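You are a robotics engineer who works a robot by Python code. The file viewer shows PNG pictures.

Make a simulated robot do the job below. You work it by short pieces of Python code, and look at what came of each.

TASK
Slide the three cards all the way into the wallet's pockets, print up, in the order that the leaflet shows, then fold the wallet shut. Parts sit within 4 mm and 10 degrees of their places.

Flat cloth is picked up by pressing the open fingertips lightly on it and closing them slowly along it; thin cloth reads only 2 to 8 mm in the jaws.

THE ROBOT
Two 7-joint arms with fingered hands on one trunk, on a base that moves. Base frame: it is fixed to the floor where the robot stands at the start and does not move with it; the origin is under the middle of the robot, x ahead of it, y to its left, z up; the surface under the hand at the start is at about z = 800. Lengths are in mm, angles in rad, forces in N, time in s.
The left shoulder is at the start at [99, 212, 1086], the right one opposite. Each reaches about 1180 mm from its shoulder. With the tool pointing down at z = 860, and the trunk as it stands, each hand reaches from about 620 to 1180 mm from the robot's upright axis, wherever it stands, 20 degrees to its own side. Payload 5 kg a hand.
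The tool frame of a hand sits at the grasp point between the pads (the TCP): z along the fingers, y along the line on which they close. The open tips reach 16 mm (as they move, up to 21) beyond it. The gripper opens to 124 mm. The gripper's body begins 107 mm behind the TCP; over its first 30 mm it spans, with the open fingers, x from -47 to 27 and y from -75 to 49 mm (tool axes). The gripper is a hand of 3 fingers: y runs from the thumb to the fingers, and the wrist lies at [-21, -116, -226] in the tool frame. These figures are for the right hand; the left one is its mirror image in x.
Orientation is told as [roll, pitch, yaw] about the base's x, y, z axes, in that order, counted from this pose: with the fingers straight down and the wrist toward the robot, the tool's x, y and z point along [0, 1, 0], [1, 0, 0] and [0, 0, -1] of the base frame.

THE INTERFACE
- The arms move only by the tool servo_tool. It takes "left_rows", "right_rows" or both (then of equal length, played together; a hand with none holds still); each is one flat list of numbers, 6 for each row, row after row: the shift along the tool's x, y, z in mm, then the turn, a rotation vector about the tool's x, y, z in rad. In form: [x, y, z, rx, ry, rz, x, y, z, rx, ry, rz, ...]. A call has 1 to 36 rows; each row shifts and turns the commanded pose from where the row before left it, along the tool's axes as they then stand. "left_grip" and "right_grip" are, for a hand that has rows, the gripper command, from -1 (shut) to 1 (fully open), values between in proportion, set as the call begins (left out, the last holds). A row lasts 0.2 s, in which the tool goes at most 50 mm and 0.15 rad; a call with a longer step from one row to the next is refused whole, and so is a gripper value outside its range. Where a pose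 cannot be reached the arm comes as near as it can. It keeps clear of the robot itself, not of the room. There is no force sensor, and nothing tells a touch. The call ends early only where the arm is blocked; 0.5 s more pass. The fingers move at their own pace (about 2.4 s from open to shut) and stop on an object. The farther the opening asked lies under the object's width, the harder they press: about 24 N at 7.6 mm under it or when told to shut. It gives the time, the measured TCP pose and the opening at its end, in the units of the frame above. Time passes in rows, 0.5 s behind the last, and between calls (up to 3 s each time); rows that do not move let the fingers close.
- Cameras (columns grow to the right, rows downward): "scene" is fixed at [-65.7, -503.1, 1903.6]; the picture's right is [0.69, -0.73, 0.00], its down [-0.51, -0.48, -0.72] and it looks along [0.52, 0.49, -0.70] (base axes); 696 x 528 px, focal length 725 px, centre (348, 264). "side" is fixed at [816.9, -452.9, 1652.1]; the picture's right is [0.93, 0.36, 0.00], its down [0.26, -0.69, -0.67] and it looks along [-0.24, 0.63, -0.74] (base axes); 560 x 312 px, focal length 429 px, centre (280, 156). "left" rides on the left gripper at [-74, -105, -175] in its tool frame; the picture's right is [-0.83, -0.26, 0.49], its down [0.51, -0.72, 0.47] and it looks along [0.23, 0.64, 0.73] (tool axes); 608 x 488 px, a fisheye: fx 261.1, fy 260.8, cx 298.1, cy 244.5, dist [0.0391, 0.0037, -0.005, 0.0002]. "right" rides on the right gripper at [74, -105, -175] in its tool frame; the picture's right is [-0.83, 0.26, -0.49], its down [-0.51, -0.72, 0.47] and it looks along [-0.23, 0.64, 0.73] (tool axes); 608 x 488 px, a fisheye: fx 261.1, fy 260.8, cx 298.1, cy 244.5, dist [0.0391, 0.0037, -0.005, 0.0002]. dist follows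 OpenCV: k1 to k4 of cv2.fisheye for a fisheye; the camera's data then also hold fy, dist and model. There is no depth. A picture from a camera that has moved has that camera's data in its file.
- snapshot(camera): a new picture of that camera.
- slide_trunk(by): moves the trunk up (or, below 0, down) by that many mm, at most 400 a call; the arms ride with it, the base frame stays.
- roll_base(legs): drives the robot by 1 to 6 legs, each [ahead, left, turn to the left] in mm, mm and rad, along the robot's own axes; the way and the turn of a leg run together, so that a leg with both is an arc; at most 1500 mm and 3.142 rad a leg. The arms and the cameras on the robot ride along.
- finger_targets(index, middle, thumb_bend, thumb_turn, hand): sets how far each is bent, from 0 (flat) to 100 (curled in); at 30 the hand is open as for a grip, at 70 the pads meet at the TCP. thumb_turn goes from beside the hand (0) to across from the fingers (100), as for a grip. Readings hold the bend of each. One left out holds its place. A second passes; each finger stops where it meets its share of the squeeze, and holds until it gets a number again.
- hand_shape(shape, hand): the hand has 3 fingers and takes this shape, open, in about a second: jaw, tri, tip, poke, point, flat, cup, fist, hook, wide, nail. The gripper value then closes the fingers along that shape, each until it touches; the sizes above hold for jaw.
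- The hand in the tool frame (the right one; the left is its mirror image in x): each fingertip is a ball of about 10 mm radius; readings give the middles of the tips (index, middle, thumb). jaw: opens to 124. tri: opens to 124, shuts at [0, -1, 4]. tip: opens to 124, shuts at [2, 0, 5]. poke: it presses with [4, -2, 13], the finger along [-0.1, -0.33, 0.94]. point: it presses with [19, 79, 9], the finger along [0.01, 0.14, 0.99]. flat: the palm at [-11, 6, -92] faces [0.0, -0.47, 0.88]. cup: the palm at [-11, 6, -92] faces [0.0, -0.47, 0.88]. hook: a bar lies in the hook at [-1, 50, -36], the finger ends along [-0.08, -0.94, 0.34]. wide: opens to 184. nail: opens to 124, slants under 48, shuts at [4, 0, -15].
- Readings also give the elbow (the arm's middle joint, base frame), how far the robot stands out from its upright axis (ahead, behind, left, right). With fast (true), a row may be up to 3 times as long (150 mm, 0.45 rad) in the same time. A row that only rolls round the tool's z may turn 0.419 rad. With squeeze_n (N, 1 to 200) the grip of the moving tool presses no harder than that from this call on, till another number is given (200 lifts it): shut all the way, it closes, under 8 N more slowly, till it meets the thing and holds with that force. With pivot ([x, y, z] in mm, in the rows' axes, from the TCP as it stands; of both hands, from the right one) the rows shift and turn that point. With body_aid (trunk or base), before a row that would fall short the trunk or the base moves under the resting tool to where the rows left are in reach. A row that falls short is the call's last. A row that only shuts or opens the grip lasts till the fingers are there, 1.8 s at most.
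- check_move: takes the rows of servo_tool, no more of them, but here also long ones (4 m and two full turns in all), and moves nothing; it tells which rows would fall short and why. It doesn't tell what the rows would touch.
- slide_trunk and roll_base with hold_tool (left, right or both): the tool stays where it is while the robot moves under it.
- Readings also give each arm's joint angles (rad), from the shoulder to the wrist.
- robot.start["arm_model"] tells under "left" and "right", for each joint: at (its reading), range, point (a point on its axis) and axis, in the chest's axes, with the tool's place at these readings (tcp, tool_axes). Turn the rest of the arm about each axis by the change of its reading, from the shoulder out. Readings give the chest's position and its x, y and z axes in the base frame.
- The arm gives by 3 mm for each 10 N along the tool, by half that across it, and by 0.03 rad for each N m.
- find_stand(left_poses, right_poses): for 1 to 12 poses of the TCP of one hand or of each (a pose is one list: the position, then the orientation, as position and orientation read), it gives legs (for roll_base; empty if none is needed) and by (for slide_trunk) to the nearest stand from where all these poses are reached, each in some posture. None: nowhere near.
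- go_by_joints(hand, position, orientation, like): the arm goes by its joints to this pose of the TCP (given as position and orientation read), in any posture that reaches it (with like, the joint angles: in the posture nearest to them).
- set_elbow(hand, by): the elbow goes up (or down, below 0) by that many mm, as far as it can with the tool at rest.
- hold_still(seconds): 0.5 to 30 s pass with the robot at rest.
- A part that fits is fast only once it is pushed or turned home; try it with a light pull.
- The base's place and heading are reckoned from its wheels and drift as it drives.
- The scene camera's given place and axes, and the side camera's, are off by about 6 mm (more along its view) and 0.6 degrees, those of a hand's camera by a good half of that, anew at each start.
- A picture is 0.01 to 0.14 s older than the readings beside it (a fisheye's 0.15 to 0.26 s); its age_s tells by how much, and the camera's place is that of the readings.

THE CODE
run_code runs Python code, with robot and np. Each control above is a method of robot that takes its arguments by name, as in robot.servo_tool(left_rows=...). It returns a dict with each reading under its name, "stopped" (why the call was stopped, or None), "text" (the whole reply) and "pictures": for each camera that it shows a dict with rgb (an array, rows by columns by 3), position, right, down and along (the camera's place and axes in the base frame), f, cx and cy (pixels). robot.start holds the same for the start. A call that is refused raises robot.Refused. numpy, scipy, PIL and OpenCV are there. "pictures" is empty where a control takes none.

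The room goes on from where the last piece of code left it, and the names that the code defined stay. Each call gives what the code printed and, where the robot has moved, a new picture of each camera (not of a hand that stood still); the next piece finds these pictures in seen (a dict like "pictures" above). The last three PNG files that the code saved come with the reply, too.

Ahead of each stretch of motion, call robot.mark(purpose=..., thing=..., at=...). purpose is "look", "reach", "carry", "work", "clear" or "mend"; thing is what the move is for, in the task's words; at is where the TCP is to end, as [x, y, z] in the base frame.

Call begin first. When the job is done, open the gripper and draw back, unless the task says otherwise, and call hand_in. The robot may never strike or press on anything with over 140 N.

Request:
begin()

```text
The code runs in /workdir/runs/start0.
time_s: 0.0
left_position: [651.6, 424.5, 1059.5]
left_orientation: [0.0, 0.001, 0.001]
left_width: 123.7
left_shape: jaw
left_bend: [30.0, 30.0, 30.0, 97.0]
left_fingertips: [[-9.5, 70.9, 4.0], [16.5, 70.5, 5.4], [-0.2, -72.1, 2.2]]
left_joint angles: [1.482, 1.066, -0.138, 2.065, 1.164, -1.874, 0.518]
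left_elbow: [301.0, 630.8, 959.9]
right_position: [721.4, -299.0, 1095.9]
right_orientation: [0.001, 0.0, 0.0]
right_width: 123.7
right_shape: jaw
right_bend: [30.0, 30.0, 30.0, 97.0]
right_fingertips: [[9.3, 71.1, 4.3], [-16.4, 71.8, 5.6], [0.7, -72.8, 1.7]]
right_joint angles: [1.955, 0.955, -0.693, 1.972, -1.977, 1.82, -2.395]
right_elbow: [397.5, -588.6, 1040.9]
trunk travel left (down, up): [-275.0, 288.0]
robot x, y, heading: [1.6, -1.6, 0.002]
stands out: [817.0, 297.0, 723.0, 686.0]
chest position: [81.7, 0.6, 1098.9]
chest axes: [[0.8074, 0.0, -0.59], [0.0, 1.0, 0.0], [0.59, 0.0, 0.8074]]
at 0 s; pictures: scene, right, left, side
```

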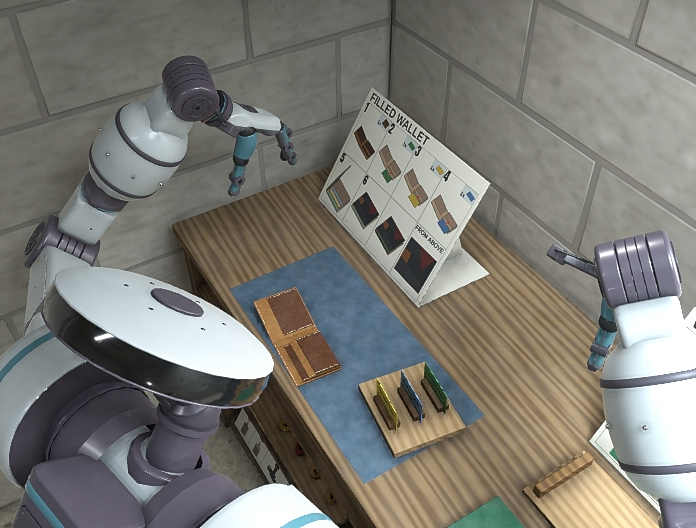

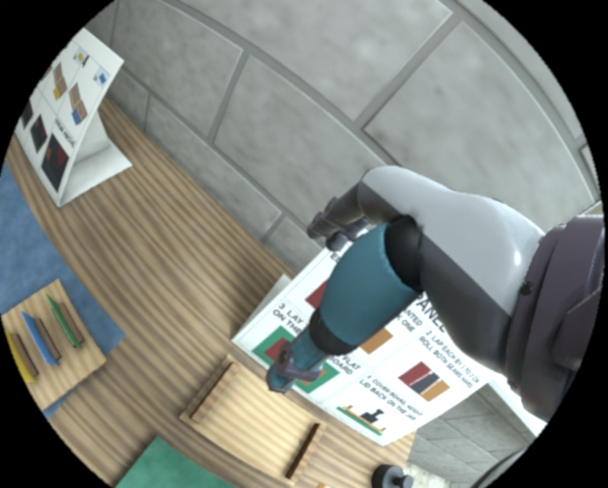

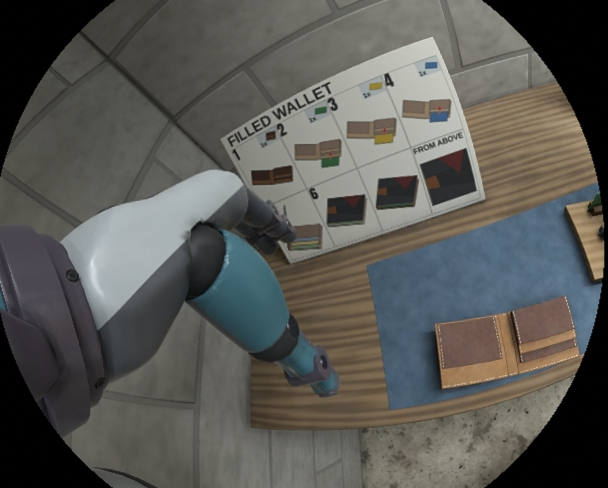

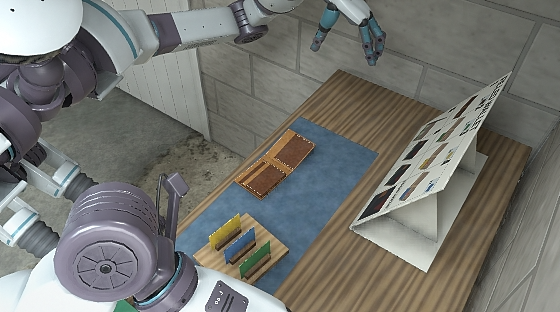

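```python
from PIL import Image
import cv2, os
print(os.getcwd())
print(robot.start.keys())
P=robot.start['pictures']
for k,v in P.items():
    print(k,{a:(b if a!='rgb' else b.shape) for a,b in v.items()})
def crop(pic,box,s,name):
    im=Image.fromarray(pic['rgb'] if isinstance(pic,dict) else pic).crop(box)
    im=im.resize((int(im.width*s),int(im.height*s)),Image.BICUBIC); im.save(name)
crop(P['left'],(210,30,500,270),4,'a.png')
crop(P['scene'],(300,80,500,310),5,'b.png')
crop(P['scene'],(220,250,500,490),4,'c.png')
print(robot.start['arm_model'])
```

```text
/workdir/runs/start0
dict_keys(['stopped', 'text', 'time_s', 'left_position', 'left_orientation', 'left_width', 'left_shape', 'left_bend', 'left_fingertips', 'left_joint angles', 'left_elbow', 'right_position', 'right_orientation', 'right_width', 'right_shape', 'right_bend', 'right_fingertips', 'right_joint angles', 'right_elbow', 'trunk travel left (down, up)', 'robot x, y, heading', 'stands out', 'chest position', 'chest axes', 'pictures', 'arm_model'])
scene {'position': array([ -65.7, -503.1, 1903.6]), 'right': array([ 0.6861, -0.7275,  0.    ]), 'down': array([-0.5063, -0.4774, -0.7181]), 'along': array([ 0.5225,  0.4927, -0.6959]), 'f': 725.3, 'cx': 348.0, 'cy': 264.0, 'age_s': 0.061, 'rgb': (528, 696, 3)}
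right {'position': array([ 615.8, -225.4, 1270.9]), 'right': array([ 0.2628, -0.8295,  0.4928]), 'down': array([-0.7206, -0.5083, -0.4715]), 'along': array([ 0.6417, -0.2311, -0.7313]), 'f': 261.1, 'cx': 298.1, 'cy': 244.5, 'fy': 260.8, 'dist': array([ 0.0391,  0.0037, -0.005 ,  0.0002]), 'model': 'fisheye', 'age_s': 0.166, 'rgb': (488, 608, 3)}
left {'position': array([ 546.9,  350.7, 1233.9]), 'right': array([-0.2619, -0.8308, -0.4911]), 'down': array([-0.7219,  0.5063, -0.4717]), 'along': array([ 0.6406,  0.2311, -0.7324]), 'f': 261.1, 'cx': 298.1, 'cy': 244.5, 'fy': 260.8, 'dist': array([ 0.0391,  0.0037, -0.005 ,  0.0002]), 'model': 'fisheye', 'age_s': 0.204, 'rgb': (488, 608, 3)}
side {'position': array([ 816.9, -452.9, 1652.1]), 'right': array([0.9342, 0.3569, 0.    ]), 'down': array([ 0.2636, -0.6899, -0.6742]), 'along': array([-0.2406,  0.6298, -0.7385]), 'f': 428.6, 'cx': 280.0, 'cy': 156.0, 'age_s': 0.049, 'rgb': (312, 560, 3)}
{'left': {'at': [1.48196, 1.0657, -0.13718, 2.0649, 1.16466, -1.87466, 0.51924], 'range': [[-1.15192, 2.96706], [-0.40143, 2.56563], [-2.56563, 2.56563], [0.03491, 2.51327], [-2.86234, 2.86234], [-2.00713, 2.00713], [-3.00197, 3.00197]], 'point': [[20.0, 127.9, 0.0], [20.0, 211.7, 0.0], [89.2, 337.3, -6.2], [258.0, 628.0, 14.5], [270.3, 587.7, 154.1], [256.4, 445.5, 418.2], [309.0, 445.5, 402.3]], 'axis': [[0.0, -1.0, 0.0], [0.0888, 0.0, 0.9961], [-0.482, -0.8751, 0.043], [0.8513, -0.4794, -0.2131], [0.0463, 0.4733, -0.8797], [-0.1437, -0.8683, -0.4747], [-0.9571, 0.0, 0.2898]], 'slides': [False, False, False, False, False, False, False], 'tcp': [482.9, 424.2, 304.5], 'tool_axes': [[-0.0001, 1.0, -0.0002], [0.8074, 0.0002, 0.59], [0.59, -0.0001, -0.8074]]}, 'right': {'at': [1.95529, 0.95452, -0.6922, 1.97275, -1.97833, 1.82073, -2.39442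], 'range': [[-1.15192, 2.96706], [-0.40143, 2.56563], [-2.56563, 2.56563], [0.03491, 2.51327], [-2.86234, 2.86234], [-2.00713, 2.00713], [-3.00197, 3.00197]], 'point': [[20.0, -128.0, 0.0], [20.0, -211.7, 0.0], [96.9, -328.8, 31.1], [283.3, -588.9, 136.4], [299.4, -517.6, 262.5], [290.1, -319.7, 488.2], [342.7, -319.7, 472.3]], 'axis': [[0.0, -1.0, 0.0], [0.3751, 0.0, -0.927], [0.5358, -0.816, 0.2168], [-0.8217, -0.445, 0.3561], [-0.031, 0.6588, 0.7517], [-0.1968, 0.7333, -0.6508], [0.9572, -0.0001, -0.2895]], 'slides': [False, False, False, False, False, False, False], 'tcp': [516.6, -298.4, 374.5], 'tool_axes': [[-0.0001, 1.0, -0.0005], [0.8073, 0.0004, 0.5902], [0.5902, -0.0004, -0.8073]]}}
at 0 s; pictures: a.png, b.png, c.png
```

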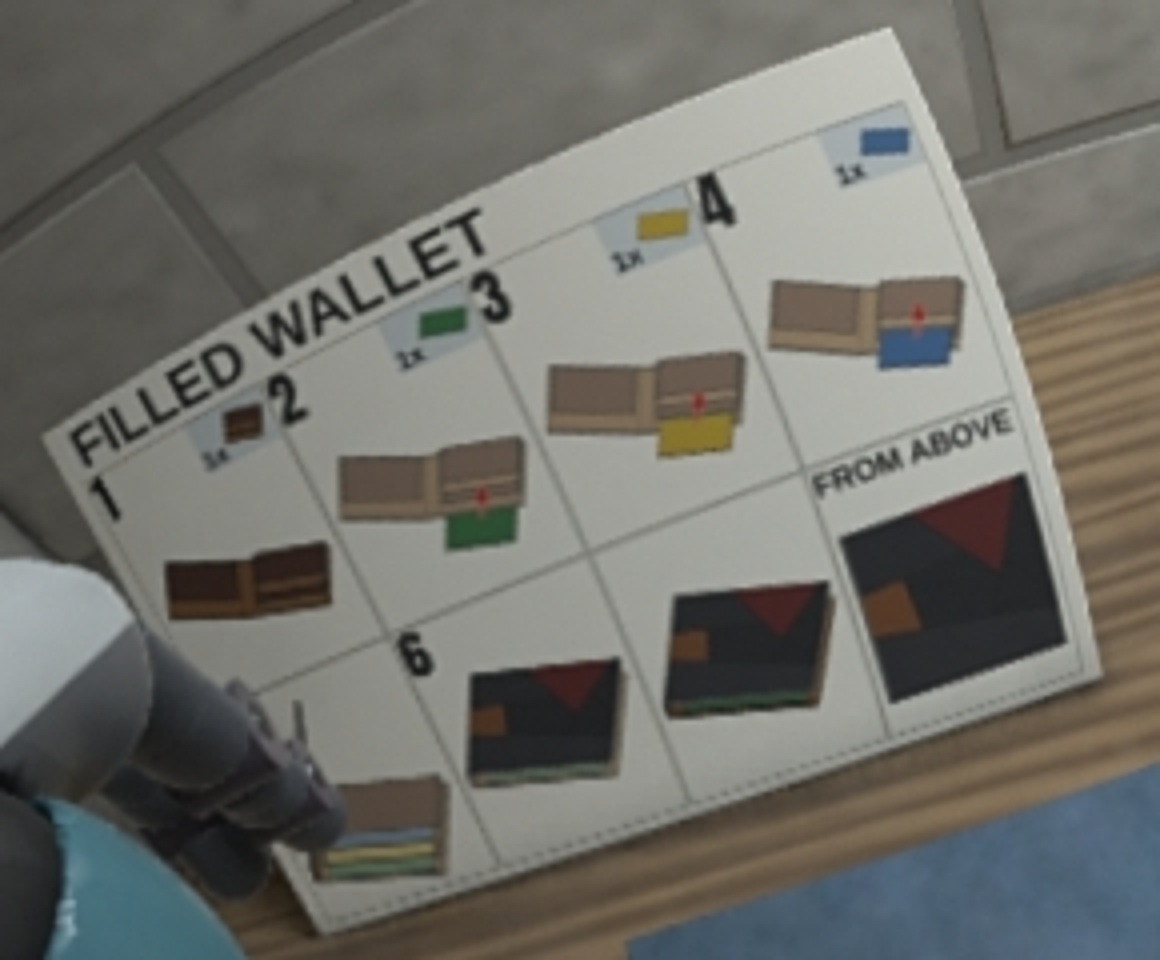

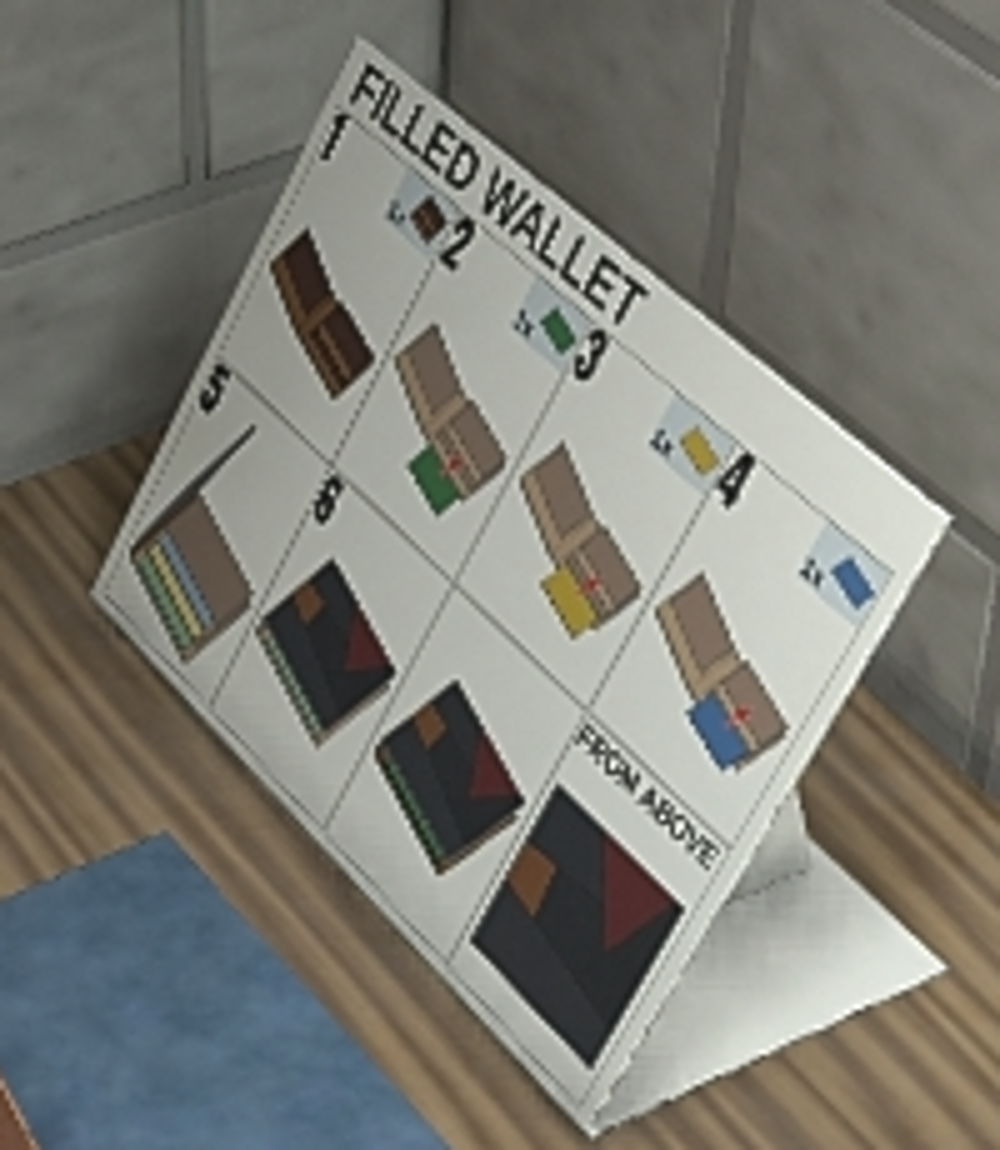

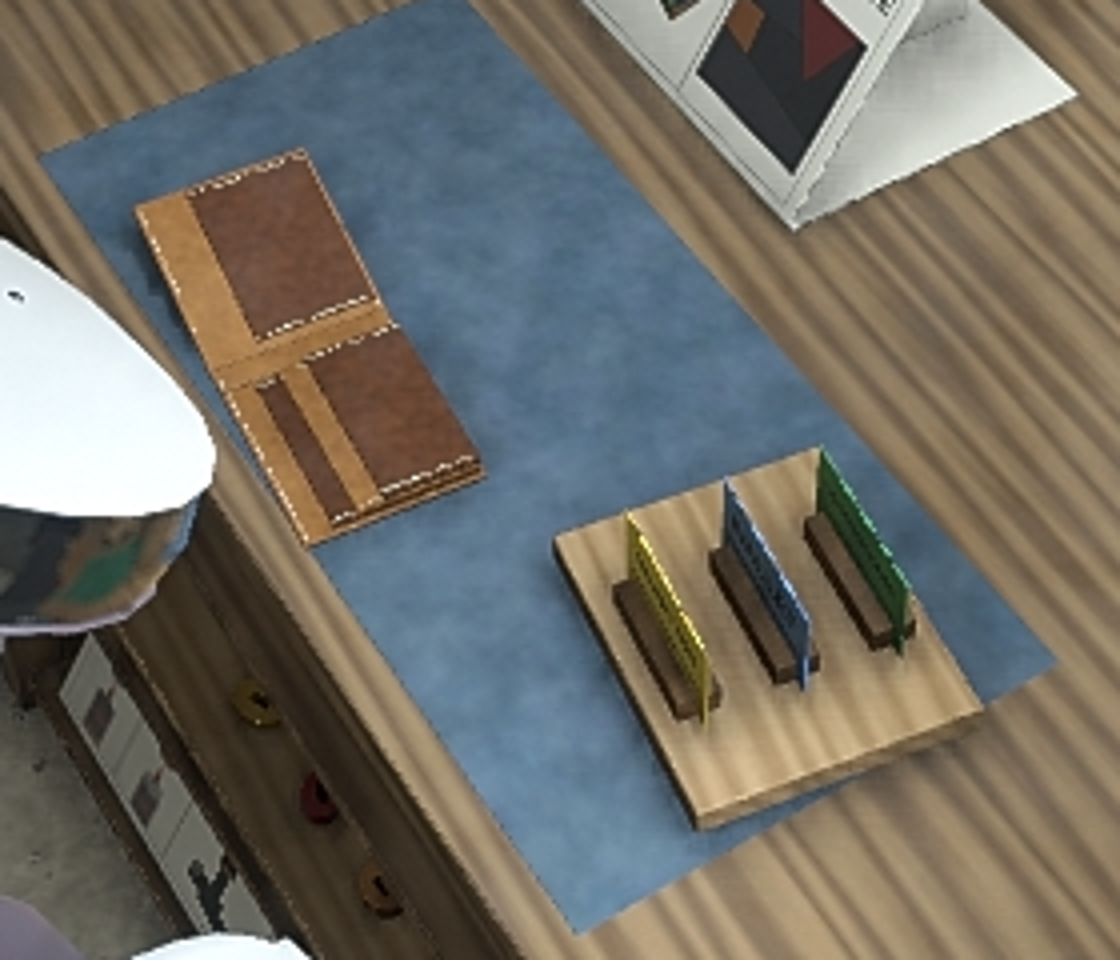

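```python
crop(P['left'],(420,280,600,400),7,'a.png')
crop(P['side'],(190,115,330,295),7,'b.png')
crop(P['right'],(0,270,130,420),7,'c.png')
```

```text
at 0 s; pictures: a.png, b.png, c.png
```

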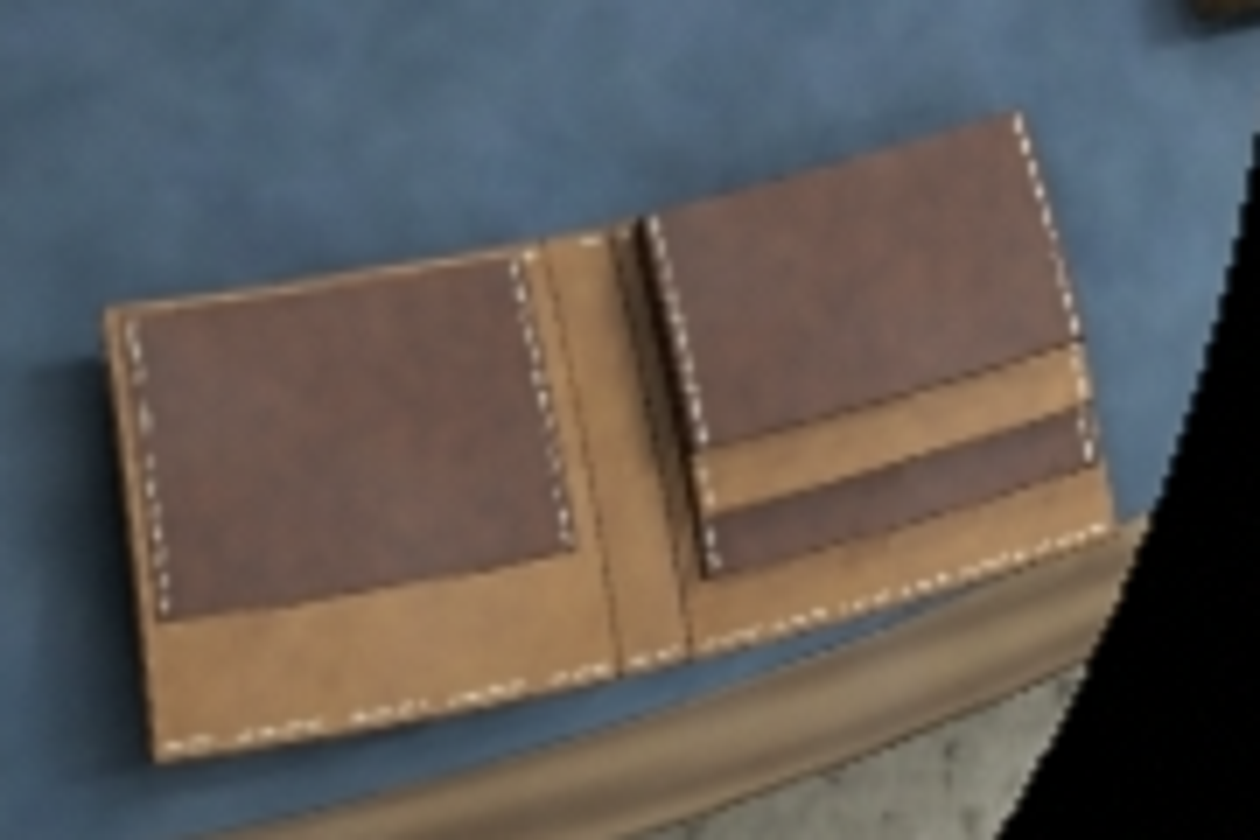

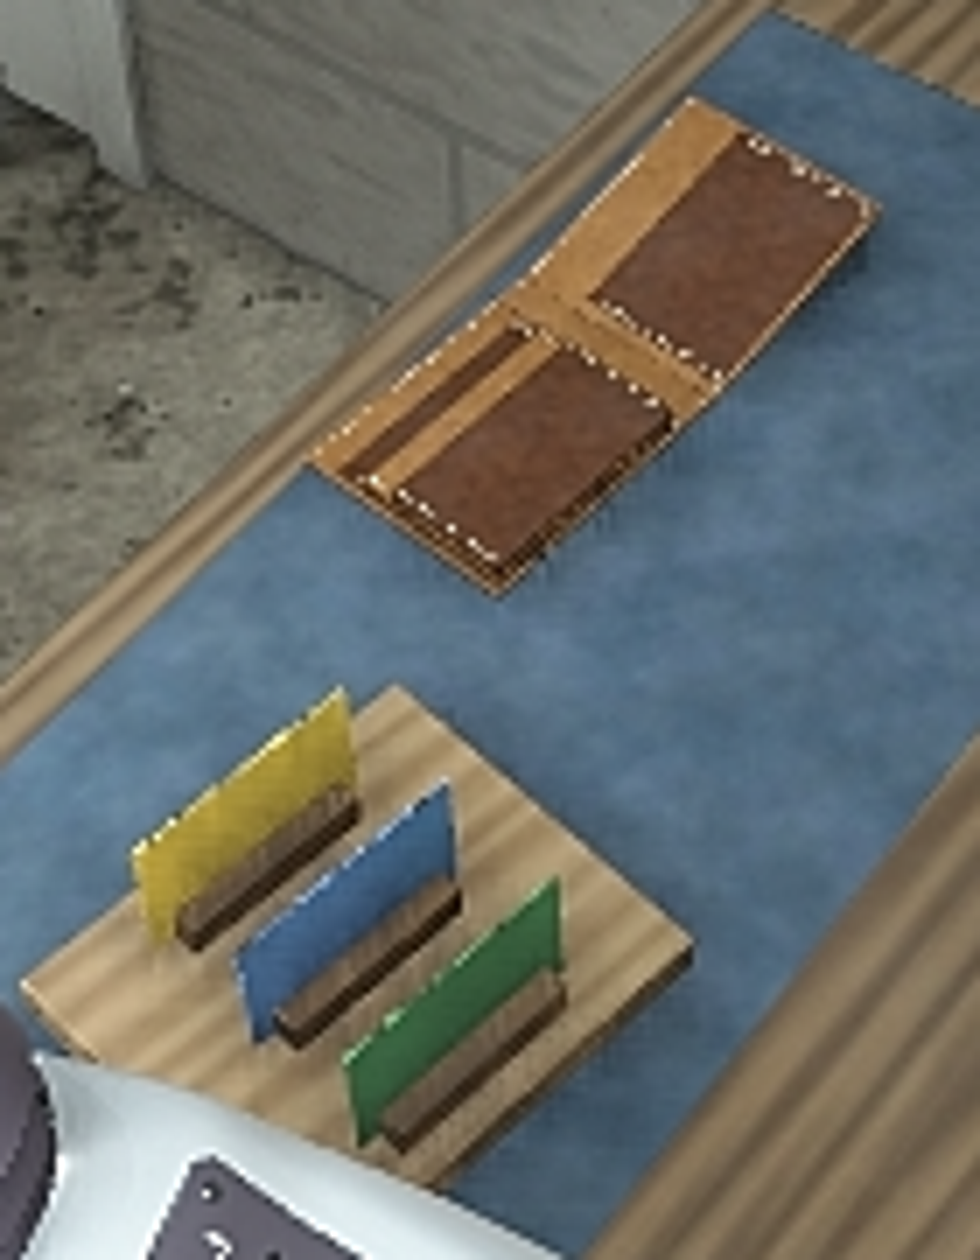

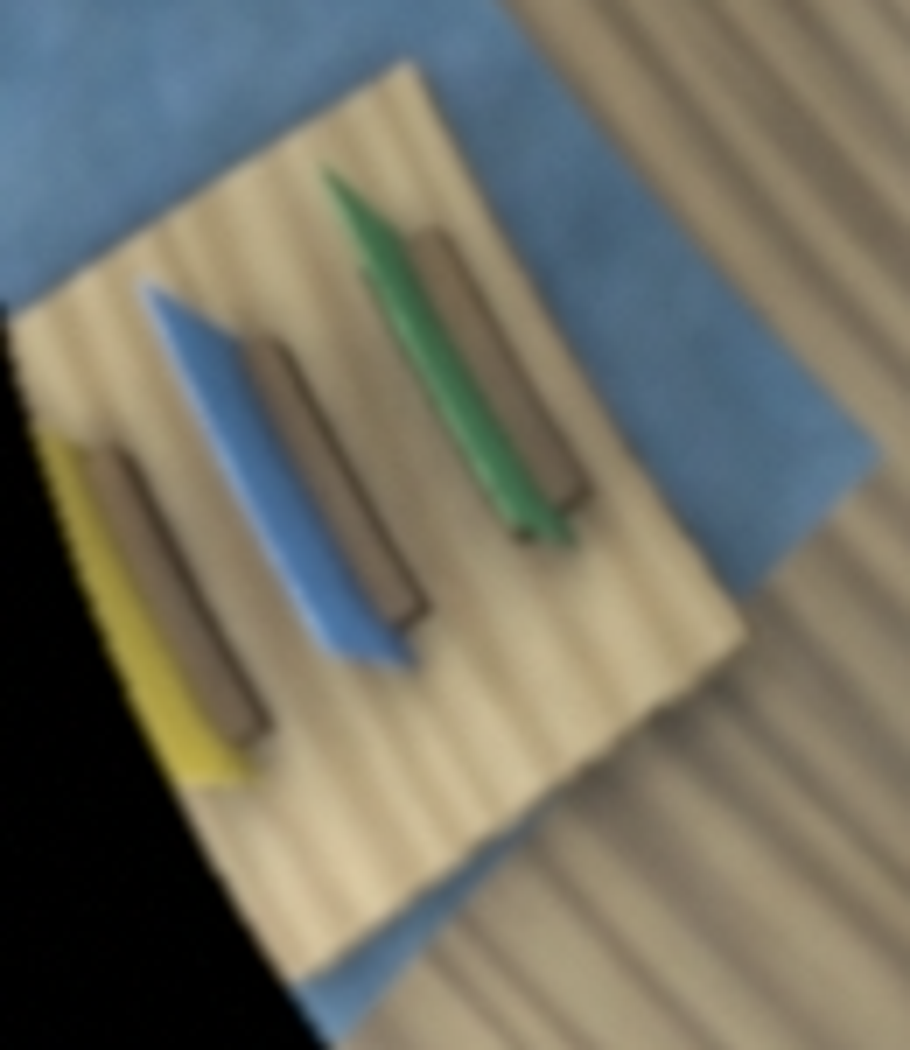

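```python
from scipy.spatial.transform import Rotation as Rot
from scipy.optimize import least_squares
np.set_printoptions(precision=1,suppress=True,linewidth=160)
def camR(c):
    R=np.array([c['right'],c['down'],c['along']]).T
    U,_,Vt=np.linalg.svd(R); return U@Vt
def ray(c,uv):
    u,v=uv
    if c.get('model')=='fisheye':
        x=(u-c['cx'])/c['f']; y=(v-c['cy'])/c['fy']; td=np.hypot(x,y); t=td; k=c['dist']
        for _ in range(30): t=td/(1+k[0]*t**2+k[1]*t**4+k[2]*t**6+k[3]*t**8)
        d=np.array([np.sin(t)*x/max(td,1e-9),np.sin(t)*y/max(td,1e-9),np.cos(t)])
    else:
        d=np.array([(u-c['cx'])/c['f'],(v-c['cy'])/c['f'],1.]); d/=np.linalg.norm(d)
    return np.array(c['position'],float),camR(c)@d
def proj(c,X):
    X=np.atleast_2d(np.array(X,float)); q=(X-c['position'])@camR(c)
    if c.get('model')=='fisheye':
        r=np.hypot(q[:,0],q[:,1]); t=np.arctan2(r,q[:,2]); k=c['dist']
        td=t*(1+k[0]*t**2+k[1]*t**4+k[2]*t**6+k[3]*t**8); s=td/np.maximum(r,1e-9)
        o=np.c_[c['cx']+c['f']*q[:,0]*s,c['cy']+c['fy']*q[:,1]*s]
    else: o=np.c_[c['cx']+c['f']*q[:,0]/q[:,2],c['cy']+c['f']*q[:,1]/q[:,2]]
    return o
def onz(c,uv,z):
    o,d=ray(c,uv); return o+d*(z-o[2])/d[2]
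def tri(obs):
    A=np.zeros((3,3)); b=np.zeros(3); rs=[ray(c,uv) for c,uv in obs]
    for o,d in rs:
        M=np.eye(3)-np.outer(d,d); A+=M; b+=M@o
    X=np.linalg.solve(A,b)
    return X,np.array([np.linalg.norm(np.cross(X-o,d)) for o,d in rs])
S=lambda x,y:(P['scene'],(220+x/4,250+y/4))
L=lambda x,y:(P['left'],(420+x/7,280+y/7))
D=lambda x,y:(P['side'],(190+x/7,115+y/7))
Rr=lambda x,y:(P['right'],(x/7,270+y/7))
pts={
'flap near':[S(135,208),L(155,765),D(692,97)],
'flap far':[S(305,149),L(105,308),D(882,208)],
'base near R':[S(309,545),L(1117,533),D(308,462)],
'base far R':[S(486,474),D(497,597)],
'top pocket far R':[S(478,457),L(1021,110),D(503,567)],
'top pocket far L':[S(398,324),L(648,214),D(672,410)],
'top pocket near L':[S(304,362),L(697,452),D(560,347)],
'top pocket near R':[S(380,495),L(1083,338),D(390,495)],
'low pocket near L':[S(256,385),L(706,578),D(515,326)],
'low pocket near R':[S(331,524),L(1097,463),D(340,472)],
'hinge1 near':[S(224,388),L(692,657),D(505,302)],
'hinge2 near':[S(216,372),L(622,675),D(524,282)],
'mat near L':[S(38,157),D(772,8),(P['left'],(388,410))],
'mat far L':[(P['scene'],(334,247)),(P['side'],(378,153)),(P['left'],(367,266))],
'mat far R':[S(1058,662),Rr(882,455)],
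'rack nearL':[S(553,538),D(395,684),Rr(10,322)],
'rack farL':[S(820,447),D(693,943),Rr(411,60)],
'rack farR':[S(985,710),Rr(748,630)],
'rack nearR':[S(697,820),D(22,985),Rr(295,985)],
'yel TL':[S(628,512),D(342,686)],
'yel TR':[S(709,660),D(133,853),Rr(185,785)],
'yel BR':[S(706,724),D(155,952),Rr(258,778)],
'blu TL':[S(726,478),D(447,780),Rr(140,282)],
'blu TR':[S(810,622),D(236,958),Rr(328,655)],
'blu BR':[S(804,690),D(254,1045),Rr(418,668)],
'grn TL':[S(821,447),D(557,876),Rr(323,166)],
'grn TR':[S(909,589),D(343,1058),Rr(512,528)],
'grn BR':[S(902,655),D(360,1147),Rr(580,545)],
}
for k,o in pts.items():
    X,r=tri(o); print(k.ljust(20),X,r)
for uv in [(250,428),(360,429),(470,412),(570,377)]:
    print('table edge',onz(P['left'],uv,800))
for uv in [(172,224),(260,372),(350,490)]:
    print('table edge scene',onz(P['scene'],uv,800))
```

```text
flap near            [538.  348.8 817.4] [15.8  6.  11.4]
flap far             [628.  315.4 818.6] [16.   6.2 12.4]
base near R          [462.8 140.  795.8] [13.3  3.1 11.5]
base far R           [549.7 102.9 803.1] [12. 12.]
top pocket far R     [551.  112.1 807.2] [13.3  2.2 12.5]
top pocket far L     [583.4 200.4 807. ] [14.4  4.1 12.7]
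top pocket near L    [534.  217.6 804.5] [13.9  4.8 12. ]
top pocket near R    [501.9 129.3 806.7] [12.3  2.8 11.4]
low pocket near L    [510.7 227.7 797.7] [13.3  4.2 11.1]
low pocket near R    [477.5 138.1 799.2] [12.1  2.7 11.1]
hinge1 near          [499.7 238.8 796. ] [13.2  3.5 10.8]
hinge2 near          [504.  252.1 794.1] [14.8  4.9 11.5]
mat near L           [542.5 436.8 791.6] [17.4 11.5  7.6]
mat far L            [789.3 366.3 795.9] [19.8 13.1  9. ]
mat far R            [ 669.1 -150.4  763. ] [7.4 7.4]
rack nearL           [545.7  53.2 809. ] [14.7 15.7 15.4]
rack farL            [667.3  -5.  815.9] [15.7 10.5  9.5]
rack farR            [ 612.2 -147.   784.4] [8.3 8.3]
rack nearR           [474.7 -90.4 806.8] [14.5 11.8  5.9]
yel TL               [539.5   6.8 871.8] [12.9 12.9]
yel TR               [509.7 -66.3 864.4] [13.3 13.5  6.8]
yel BR               [510.9 -65.4 812.8] [13.7  9.9  7.5]
blu TL               [587.7  -9.  869.9] [15.6 10.7  8.3]
blu TR               [552.9 -84.9 866. ] [14.1 10.4  6.6]
blu BR               [554.3 -85.4 813.4] [14.1 11.4  7.3]
grn TL               [631.5 -28.7 869.4] [15.8 11.3  8.4]
grn TR               [ 596.2 -104.9  866.7] [14.9 11.8  6.9]
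grn BR               [ 598.9 -105.1  814.2] [15.  11.8  8.2]
table edge [586.9 706.8 800. ]
table edge [530.8 495.5 800. ]
table edge [487.2 332.  800. ]
table edge [447.1 175.2 800. ]
table edge scene [579.9 666.6 800. ]
table edge scene [434.4 197.8 800. ]
table edge scene [374.2 -92.8 800. ]
at 0 s; pictures: none, as the robot has not moved
```

```python
R0=np.array([[0,1,0],[1,0,0],[0,0,-1.]]).T
def toolR(o): return Rot.from_euler('xyz',o).as_matrix()@R0
def pose(rd,h): return np.array(rd[h+'_position'],float),toolR(rd[h+'_orientation'])
from PIL import ImageDraw
def cropm(pic,box,s,name,marks=None,lines=None):
    im=Image.fromarray(pic['rgb']).crop(box); im=im.resize((int(im.width*s),int(im.height*s)),Image.BICUBIC)
    d=ImageDraw.Draw(im)
    f=lambda uv:((uv[0]-box[0])*s,(uv[1]-box[1])*s)
    if marks is not None:
        for uv in marks:
            x,y=f(uv); d.ellipse((x-3,y-3,x+3,y+3),outline=(255,0,0))
    if lines is not None:
        for ln in lines: d.line([f(u) for u in ln],fill=(255,0,255),width=1)
    if name: im.save(name)
    return im
tips={}
for h in ['left','right']:
    p,R=pose(robot.start,h); tips[h]=np.array(robot.start[h+'_fingertips'])@R.T+p
print(tips)
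cropm(P['scene'],(200,90,320,210),8,'a.png',proj(P['scene'],tips['left']))
cropm(P['side'],(290,0,400,80),8,'b.png',proj(P['side'],tips['left']))
cropm(P['left'],(220,160,360,410),4,'c.png',proj(P['left'],tips['left']))
```

```text
{'left': array([[ 722.5,  415.1, 1055.4],
       [ 722.1,  441.1, 1054. ],
       [ 579.5,  424.2, 1057.4]]), 'right': array([[ 792.5, -289.7, 1091.6],
       [ 793.2, -315.4, 1090.3],
       [ 648.6, -298.3, 1094.2]])}
at 0 s; pictures: a.png, b.png, c.png
```

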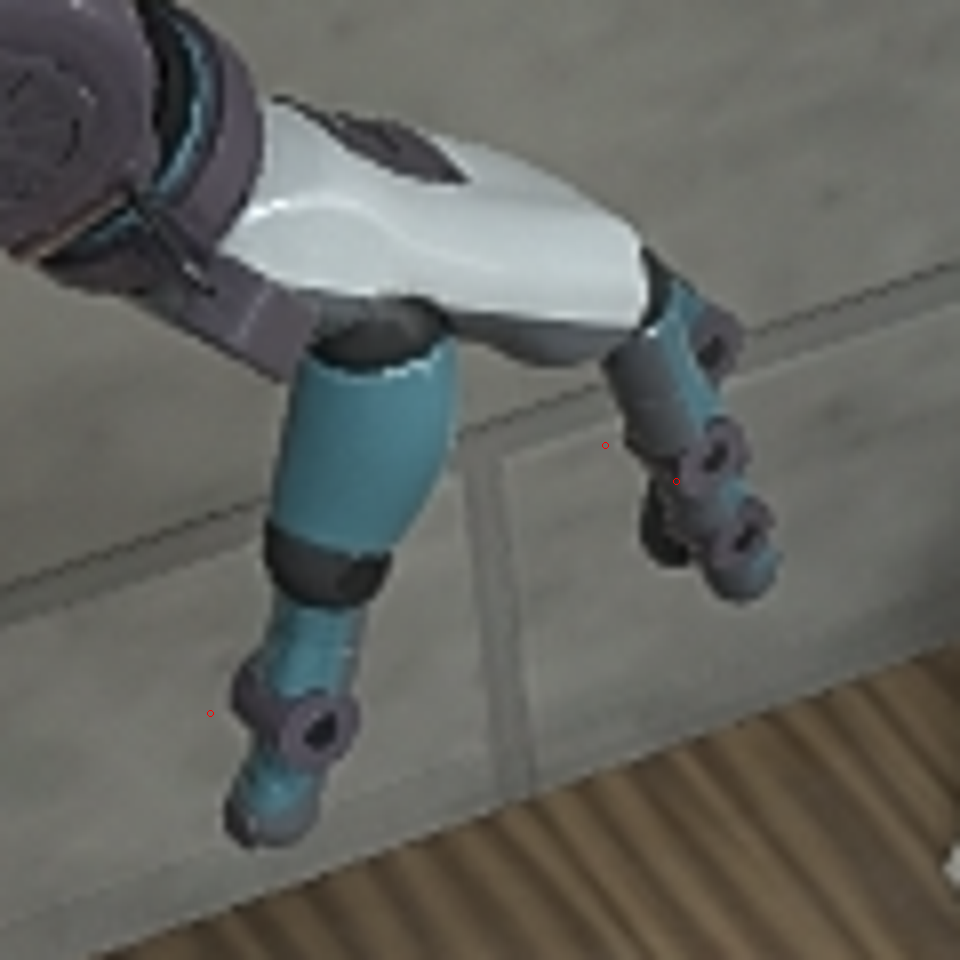

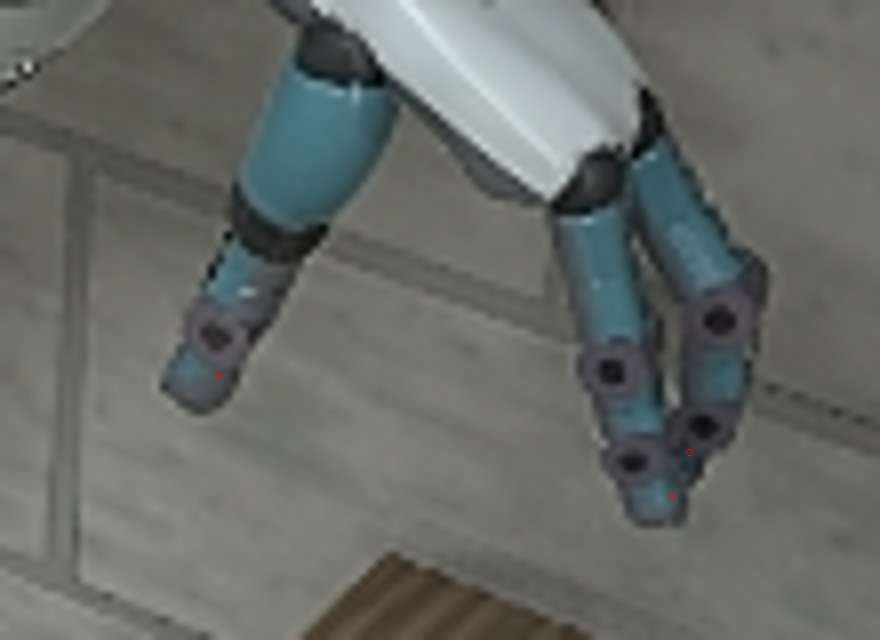

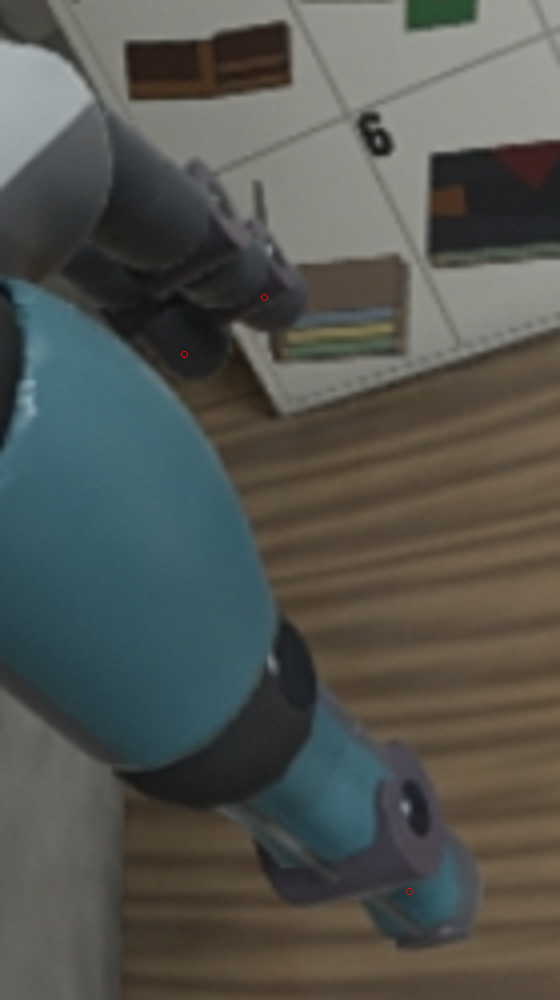

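```python
cropm(P['scene'],(540,230,640,380),6,'a.png',proj(P['scene'],tips['right']))
cropm(P['right'],(250,180,400,410),4,'b.png',proj(P['right'],tips['right']))
names={id(P[k]):k for k in P}
known=[('scene',(200+272/8,90+803/8),tips['left'][2]),('scene',(200+740/8,90+566/8),tips['left'][0]),('scene',(200+672/8,90+533/8),tips['left'][1]),
('side',(290+200/8,380/8),tips['left'][2]),('side',(290+655/8,497/8),tips['left'][0]),
('left',(220+272/4,160+295/4),tips['left'][0]),('left',(220+192/4,160+345/4),tips['left'][1]),('left',(220+425/4,160+892/4),tips['left'][2])]
pts2={k:list(v) for k,v in pts.items() if k not in ['mat far R']}
pts2['leaf BR']=[(P['scene'],(300+593/5,80+1137/5)),(P['left'],(210+1102/4,30+675/4)),(P['side'],(349,227)),(P['right'],(59,207))]
pts2['leaf TR']=[(P['scene'],(300+953/5,80+516/5)),(P['left'],(210+890/4,30+27/4)),(P['right'],(124,61))]
pts2['leaf TL']=[(P['scene'],(300+359/5,80+36/5)),(P['left'],(210+43/4,30+432/4)),(P['side'],(512,71)),(P['right'],(85,28))]
pts2['leaf BL']=[(P['scene'],(300+90/5,80+594/5)),(P['left'],(210+318/4,30+936/4))]
pts2['leaf back']=[(P['scene'],(300+948/5,80+968/5)),(P['side'],(427,272)),(P['right'],(132,165))]
pts2['table corner']=[(P['scene'],(172,224)),(P['side'],(290+393/8,551/8)),(P['left'],(250,428))]
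def adj(c,d):
    c2=dict(c); R=camR(c)@Rot.from_rotvec(d[3:]).as_matrix()
    c2['position']=np.array(c['position'])+camR(c)@d[:3]; c2['right'],c2['down'],c2['along']=R.T; return c2
cn=['scene','side','left','right']; keys=list(pts2)
def res(x):
    C={k:adj(P[k],x[6*i:6*i+6]) for i,k in enumerate(cn)}; r=[]
    for i,k in enumerate(cn):
        s=1 if i<2 else .55
        r+=list(x[6*i:6*i+3]/(np.array([4,4,8])*s))+list(x[6*i+3:6*i+6]/(0.008*s))
    for j,k in enumerate(keys):
        X=x[24+3*j:27+3*j]
        for c,uv in pts2[k]: r+=list((proj(C[names[id(c)]],X)[0]-uv)/0.6)
    for k,uv,X in known: r+=list((proj(C[k],X)[0]-uv)/(1.0 if k in('scene','side') else 2))
    return np.array(r)
x0=np.r_[np.zeros(24),np.concatenate([tri(pts2[k])[0] for k in keys])]
so=least_squares(res,x0,loss='soft_l1',x_scale='jac')
x=so.x
for i,k in enumerate(cn): print(k,x[6*i:6*i+3],np.degrees(x[6*i+3:6*i+6]).round(2).tolist())
C={k:adj(P[k],x[6*i:6*i+6]) for i,k in enumerate(cn)}
W={}
for j,k in enumerate(keys):
    W[k]=x[24+3*j:27+3*j]; print(k.ljust(20),W[k],[ (names[id(c)],(proj(C[names[id(c)]],W[k])[0]-uv).round(1).tolist()) for c,uv in pts2[k]])
for k,uv,X in known: print(k,proj(C[k],X)[0]-uv)
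dcam={k:x[6*i:6*i+6].copy() for i,k in enumerate(cn)}
```

```text
scene [ 0.9 -3.2  1. ] [0.72, -0.63, -0.18]
side [ 0.2 -0.4 -8.4] [-0.07, 0.23, 0.21]
left [-1.7  0.8 -0. ] [0.14, -0.05, -0.02]
right [-1.7  1.3 -3.9] [-0.0, -0.56, -0.08]
flap near            [539.8 356.3 826.2] [('scene', [-0.4, 0.0]), ('left', [0.0, -0.3]), ('side', [-0.0, -0.0])]
flap far             [629.8 323.2 827.2] [('scene', [0.1, -0.2]), ('left', [0.1, 0.2]), ('side', [0.2, 0.1])]
base near R          [465.5 148.5 803.9] [('scene', [-0.5, 0.1]), ('left', [-0.1, -0.5]), ('side', [-0.1, -0.1])]
base far R           [553.7 117.  803.8] [('scene', [0.1, 0.2]), ('side', [0.1, -0.3])]
top pocket far R     [553.1 120.6 815.5] [('scene', [0.5, -0.2]), ('left', [-0.2, 0.2]), ('side', [-0.6, 0.0])]
top pocket far L     [585.4 208.6 815.6] [('scene', [0.2, -0.3]), ('left', [0.0, 0.3]), ('side', [-0.0, 0.2])]
top pocket near L    [536.8 226.  813. ] [('scene', [0.1, -0.0]), ('left', [0.2, 0.2]), ('side', [0.8, 0.1])]
top pocket near R    [504.6 137.9 814.9] [('scene', [0.5, 0.1]), ('left', [0.1, 0.3]), ('side', [0.3, -0.2])]
low pocket near L    [513.3 235.9 806.7] [('scene', [0.1, 0.3]), ('left', [0.1, 0.0]), ('side', [0.4, -0.3])]
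low pocket near R    [480.4 146.6 807.6] [('scene', [0.4, 0.1]), ('left', [0.1, 0.2]), ('side', [0.2, -0.3])]
hinge1 near          [501.5 246.5 805.9] [('scene', [0.0, 0.3]), ('left', [-0.3, -0.4]), ('side', [-0.8, -0.6])]
hinge2 near          [506.2 260.3 803. ] [('scene', [-0.8, 0.2]), ('left', [0.0, -0.5]), ('side', [0.1, -0.1])]
mat near L           [544.7 444.6 799. ] [('scene', [-0.1, -0.2]), ('side', [0.0, 0.3]), ('left', [0.1, 0.0])]
mat far L            [791.4 375.5 802.4] [('scene', [-0.8, -0.1]), ('side', [0.2, 0.3]), ('left', [0.2, -0.2])]
rack nearL           [548.   67.7 805.3] [('scene', [0.1, -0.2]), ('side', [4.6, 1.9]), ('right', [-2.5, 0.6])]
rack farL            [667.8   5.3 817.8] [('scene', [0.2, 0.1]), ('side', [0.4, -0.6]), ('right', [0.1, 0.4])]
rack farR            [ 604.2 -140.2  816.9] [('scene', [-0.2, -0.1]), ('right', [0.2, 0.1])]
rack nearR           [475.  -85.2 817.3] [('scene', [-0.1, -0.1]), ('side', [-0.6, 0.3]), ('right', [-0.0, -0.3])]
yel TL               [543.1  18.4 873.9] [('scene', [-0.2, -0.3]), ('side', [-0.2, 0.5])]
yel TR               [508.9 -60.3 873.2] [('scene', [0.3, 0.3]), ('side', [-0.5, 1.1]), ('right', [-2.9, -0.5])]
yel BR               [510.9 -59.2 822.4] [('scene', [0.1, 0.2]), ('side', [0.2, -0.9]), ('right', [0.2, 0.1])]
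blu TL               [587.2  -0.7 874.2] [('scene', [-0.3, -0.3]), ('side', [-0.2, -0.1]), ('right', [0.5, 0.1])]
blu TR               [552.5 -78.9 874.4] [('scene', [0.0, 0.2]), ('side', [-0.4, -0.4]), ('right', [0.3, -0.3])]
blu BR               [554.2 -79.1 822.1] [('scene', [0.3, 0.3]), ('side', [0.1, -0.1]), ('right', [-0.2, -0.1])]
grn TL               [631.5 -19.8 872.6] [('scene', [-0.1, -0.2]), ('side', [-0.0, 0.1]), ('right', [0.0, 0.1])]
grn TR               [595.8 -98.5 874.2] [('scene', [-0.0, 0.0]), ('side', [-0.4, 0.2]), ('right', [-0.1, -0.3])]
grn BR               [598.8 -98.2 821.9] [('scene', [0.1, 0.0]), ('side', [0.3, -0.1]), ('right', [-0.1, 0.3])]
leaf BR              [777.1 113.6 807.7] [('scene', [-0.6, -0.8]), ('left', [0.3, 0.0]), ('side', [0.2, 0.4]), ('right', [0.1, 0.2])]
leaf TR              [ 923.1   76.3 1066.1] [('scene', [-0.1, -0.2]), ('left', [-0.0, -0.1]), ('right', [0.0, 0.3])]
leaf TL              [1033.6  480.5 1064.8] [('scene', [1.4, 0.7]), ('left', [-0.3, 0.2]), ('side', [0.1, 0.3]), ('right', [-31.8, -24.9])]
leaf BL              [885.5 520.4 808.7] [('scene', [0.0, -0.1]), ('left', [0.0, 0.1])]
leaf back            [962.8  66.4 803.8] [('scene', [-0.2, 0.1]), ('side', [0.1, -0.5]), ('right', [1.0, 0.2])]
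table corner         [588.8 710.6 798.9] [('scene', [0.1, 0.2]), ('side', [-0.5, 0.1]), ('left', [-0.4, -0.2])]
scene [ 0.4 -0.6]
scene [0.1 0.1]
scene [-0.3 -0.2]
side [-0.2 -0.1]
side [-0.9  0. ]
left [0.1 0.5]
left [-0.   2.2]
left [-1.2 -0.6]
at 0 s; pictures: a.png, b.png
```

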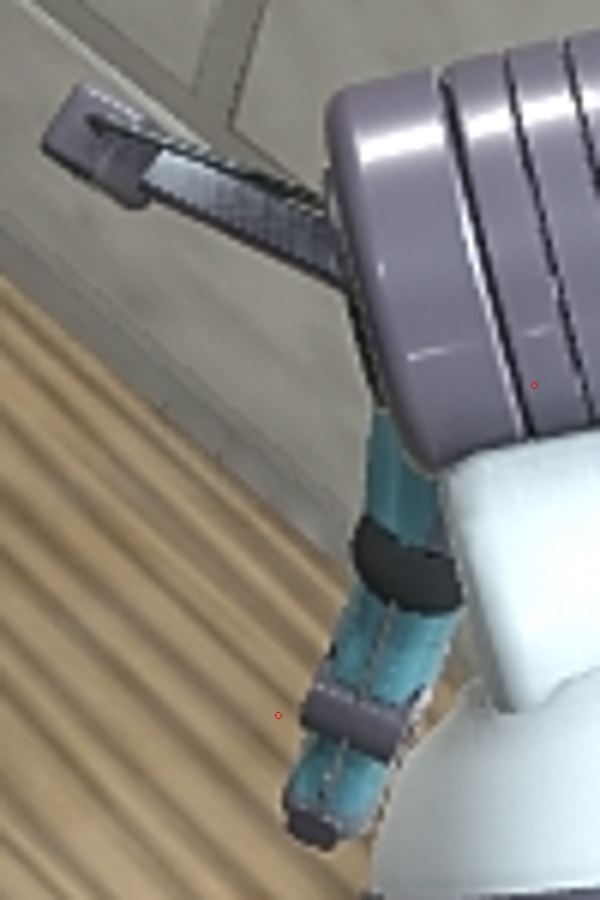

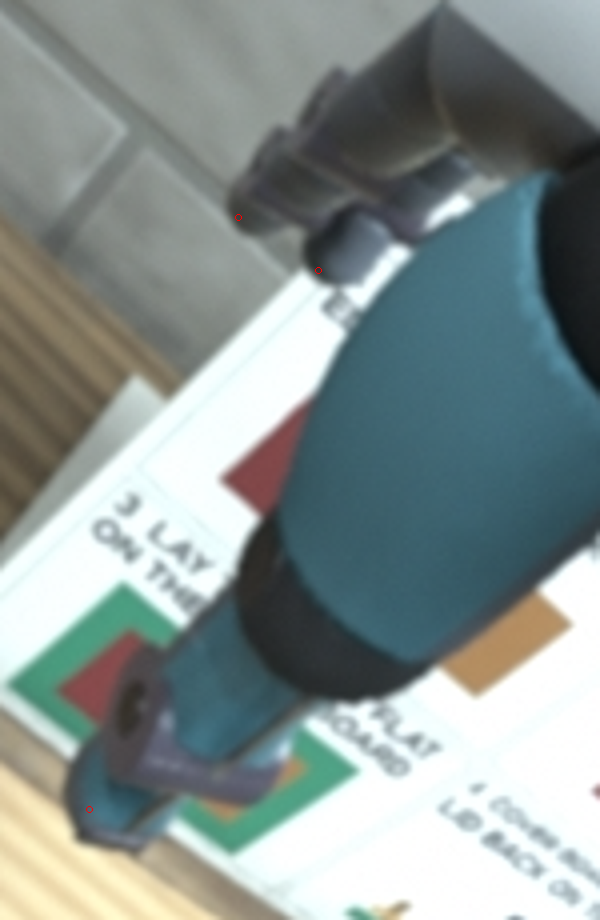

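```python
print('wall/floor',[onz(C['side'],uv,0) for uv in [(211,141),(228,150),(244,158)]])
print('door/floor',[onz(C['side'],uv,0) for uv in [(207,140),(160,113),(117,88)]])
print('wall/floor left cam',[onz(C['left'],uv,0) for uv in [(360,440),(360,480)]])
print('far wall', [onz(C['side'],uv,800) for uv in [(532,147),(468,305)]])
ang=np.radians(-20.0); O=np.array([465.5,148.5,800.])
def setW(O_,a_):
    global O,ang,U,V,RW
    O=np.array(O_,float); ang=a_; U=np.array([np.cos(ang),np.sin(ang),0]); V=np.array([-np.sin(ang),np.cos(ang),0]); RW=np.array([U,V,[0,0,1.]]).T
setW(O,ang)
toW=lambda X:(np.array(X)-O)@RW
frW=lambda w:O+np.array(w,float)@RW.T
for k in W: print(k.ljust(20),toW(W[k]))
for uv in [(250,428),(360,429),(420+545/7,280+840/7),(420+1085/7,280+668/7)]: print('edge',toW(onz(C['left'],uv,800)))
for uv in [(420+200/7,280+838/7),(420+890/7,280+612/7)]: print('mat edge',toW(onz(C['left'],uv,801)))
AM=robot.start['arm_model']
def fk(h,q,chain=False):
    m=AM[h]; R=np.eye(3); t=np.zeros(3); pts_=[]
    for i in range(7):
        a=np.array(m['axis'][i]); a/=np.linalg.norm(a); p=np.array(m['point'][i])
        pts_.append(R@p+t)
        Ri=Rot.from_rotvec(a*(q[i]-m['at'][i])).as_matrix()
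        t=t+R@(p-Ri@p); R=R@Ri
    out=(R@np.array(m['tcp'])+t,R@np.array(m['tool_axes']).T)
    return out+(np.array(pts_),) if chain else out
cp0=np.array(robot.start['chest position']); cR0=np.array(robot.start['chest axes']).T
for h in ['left','right']:
    p,R,ch=fk(h,robot.start[h+'_joint angles'],True); print(h,cR0@p+cp0,'\n',ch@cR0.T+cp0)
```

```text
wall/floor [array([-99.1, 927.6,   0. ]), array([ 15.5, 899.5,   0. ]), array([118., 877.,   0.])]
door/floor [array([-122.8,  926.7,   -0. ]), array([-476. , 1026.4,    0. ]), array([-842.2, 1131.7,    0. ])]
wall/floor left cam [array([455.1, 781.4,   0. ]), array([271.3, 843.5,   0. ])]
far wall [array([1184.3,  550.9,  800. ]), array([1052.5,   22.2,  800. ])]
flap near            [ -1.2 220.7  26.2]
flap far             [ 94.6 220.3  27.2]
base near R          [-0.   0.   3.9]
base far R           [93.7  0.6  3.8]
top pocket far R     [91.8  3.7 15.5]
top pocket far L     [92.1 97.5 15.6]
top pocket near L    [40.5 97.2 13. ]
top pocket near R    [40.4  3.4 14.9]
low pocket near L    [15.  98.5  6.7]
low pocket near R    [14.6  3.3  7.6]
hinge1 near          [  0.3 104.4   5.9]
hinge2 near          [  0. 119.   3.]
mat near L           [-26.9 305.3  -1. ]
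mat far L            [228.6 324.8   2.4]
rack nearL           [105.2 -47.7   5.3]
rack farL            [239.1 -65.4  17.8]
rack farR            [ 229.1 -223.9   16.9]
rack nearR           [  88.8 -216.4   17.3]
yel TL               [117.5 -95.7  73.9]
yel TR               [ 112.2 -181.4   73.2]
yel BR               [ 113.7 -179.6   22.4]
blu TL               [165.4 -98.6  74.2]
blu TR               [ 159.6 -183.9   74.4]
blu BR               [ 161.2 -183.6   22.1]
grn TL               [ 213.5 -101.4   72.6]
grn TR               [ 206.9 -187.5   74.2]
grn BR               [ 209.7 -186.2   21.9]
leaf BR              [304.7  73.8   7.7]
leaf TR              [454.7  88.7 266.1]
leaf TL              [420.3 506.3 264.8]
leaf BL              [267.5 493.2   8.7]
leaf back            [495.4  93.    3.8]
table corner         [-76.4 570.3  -1.1]
edge [-76.4 568.6   0. ]
edge [-57.  350.5   0. ]
edge [-31.7 139.    0. ]
edge [-26.4  11.6   0. ]
mat edge [-19.  212.3   1. ]
mat edge [-2.1 56.5  1. ]
left [ 651.4  424.9 1059.7] 
 [[  97.8  128.5 1087.1]
 [  97.8  212.3 1087.1]
 [ 150.   337.9 1041.3]
 [ 298.5  628.7  958.5]
 [ 390.8  588.3 1063.8]
 [ 535.6  446.  1285.1]
 [ 568.7  446.  1241.2]]
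right [ 719.8 -297.9 1095.9] 
 [[  97.8 -127.4 1087.1]
 [  97.8 -211.1 1087.1]
 [ 178.2 -328.2 1066.8]
 [ 390.7 -588.4 1041.8]
 [ 478.3 -517.2 1134. ]
 [ 604.4 -319.4 1321.5]
 [ 637.4 -319.3 1277.6]]
at 0 s; pictures: none, as the robot has not moved
```

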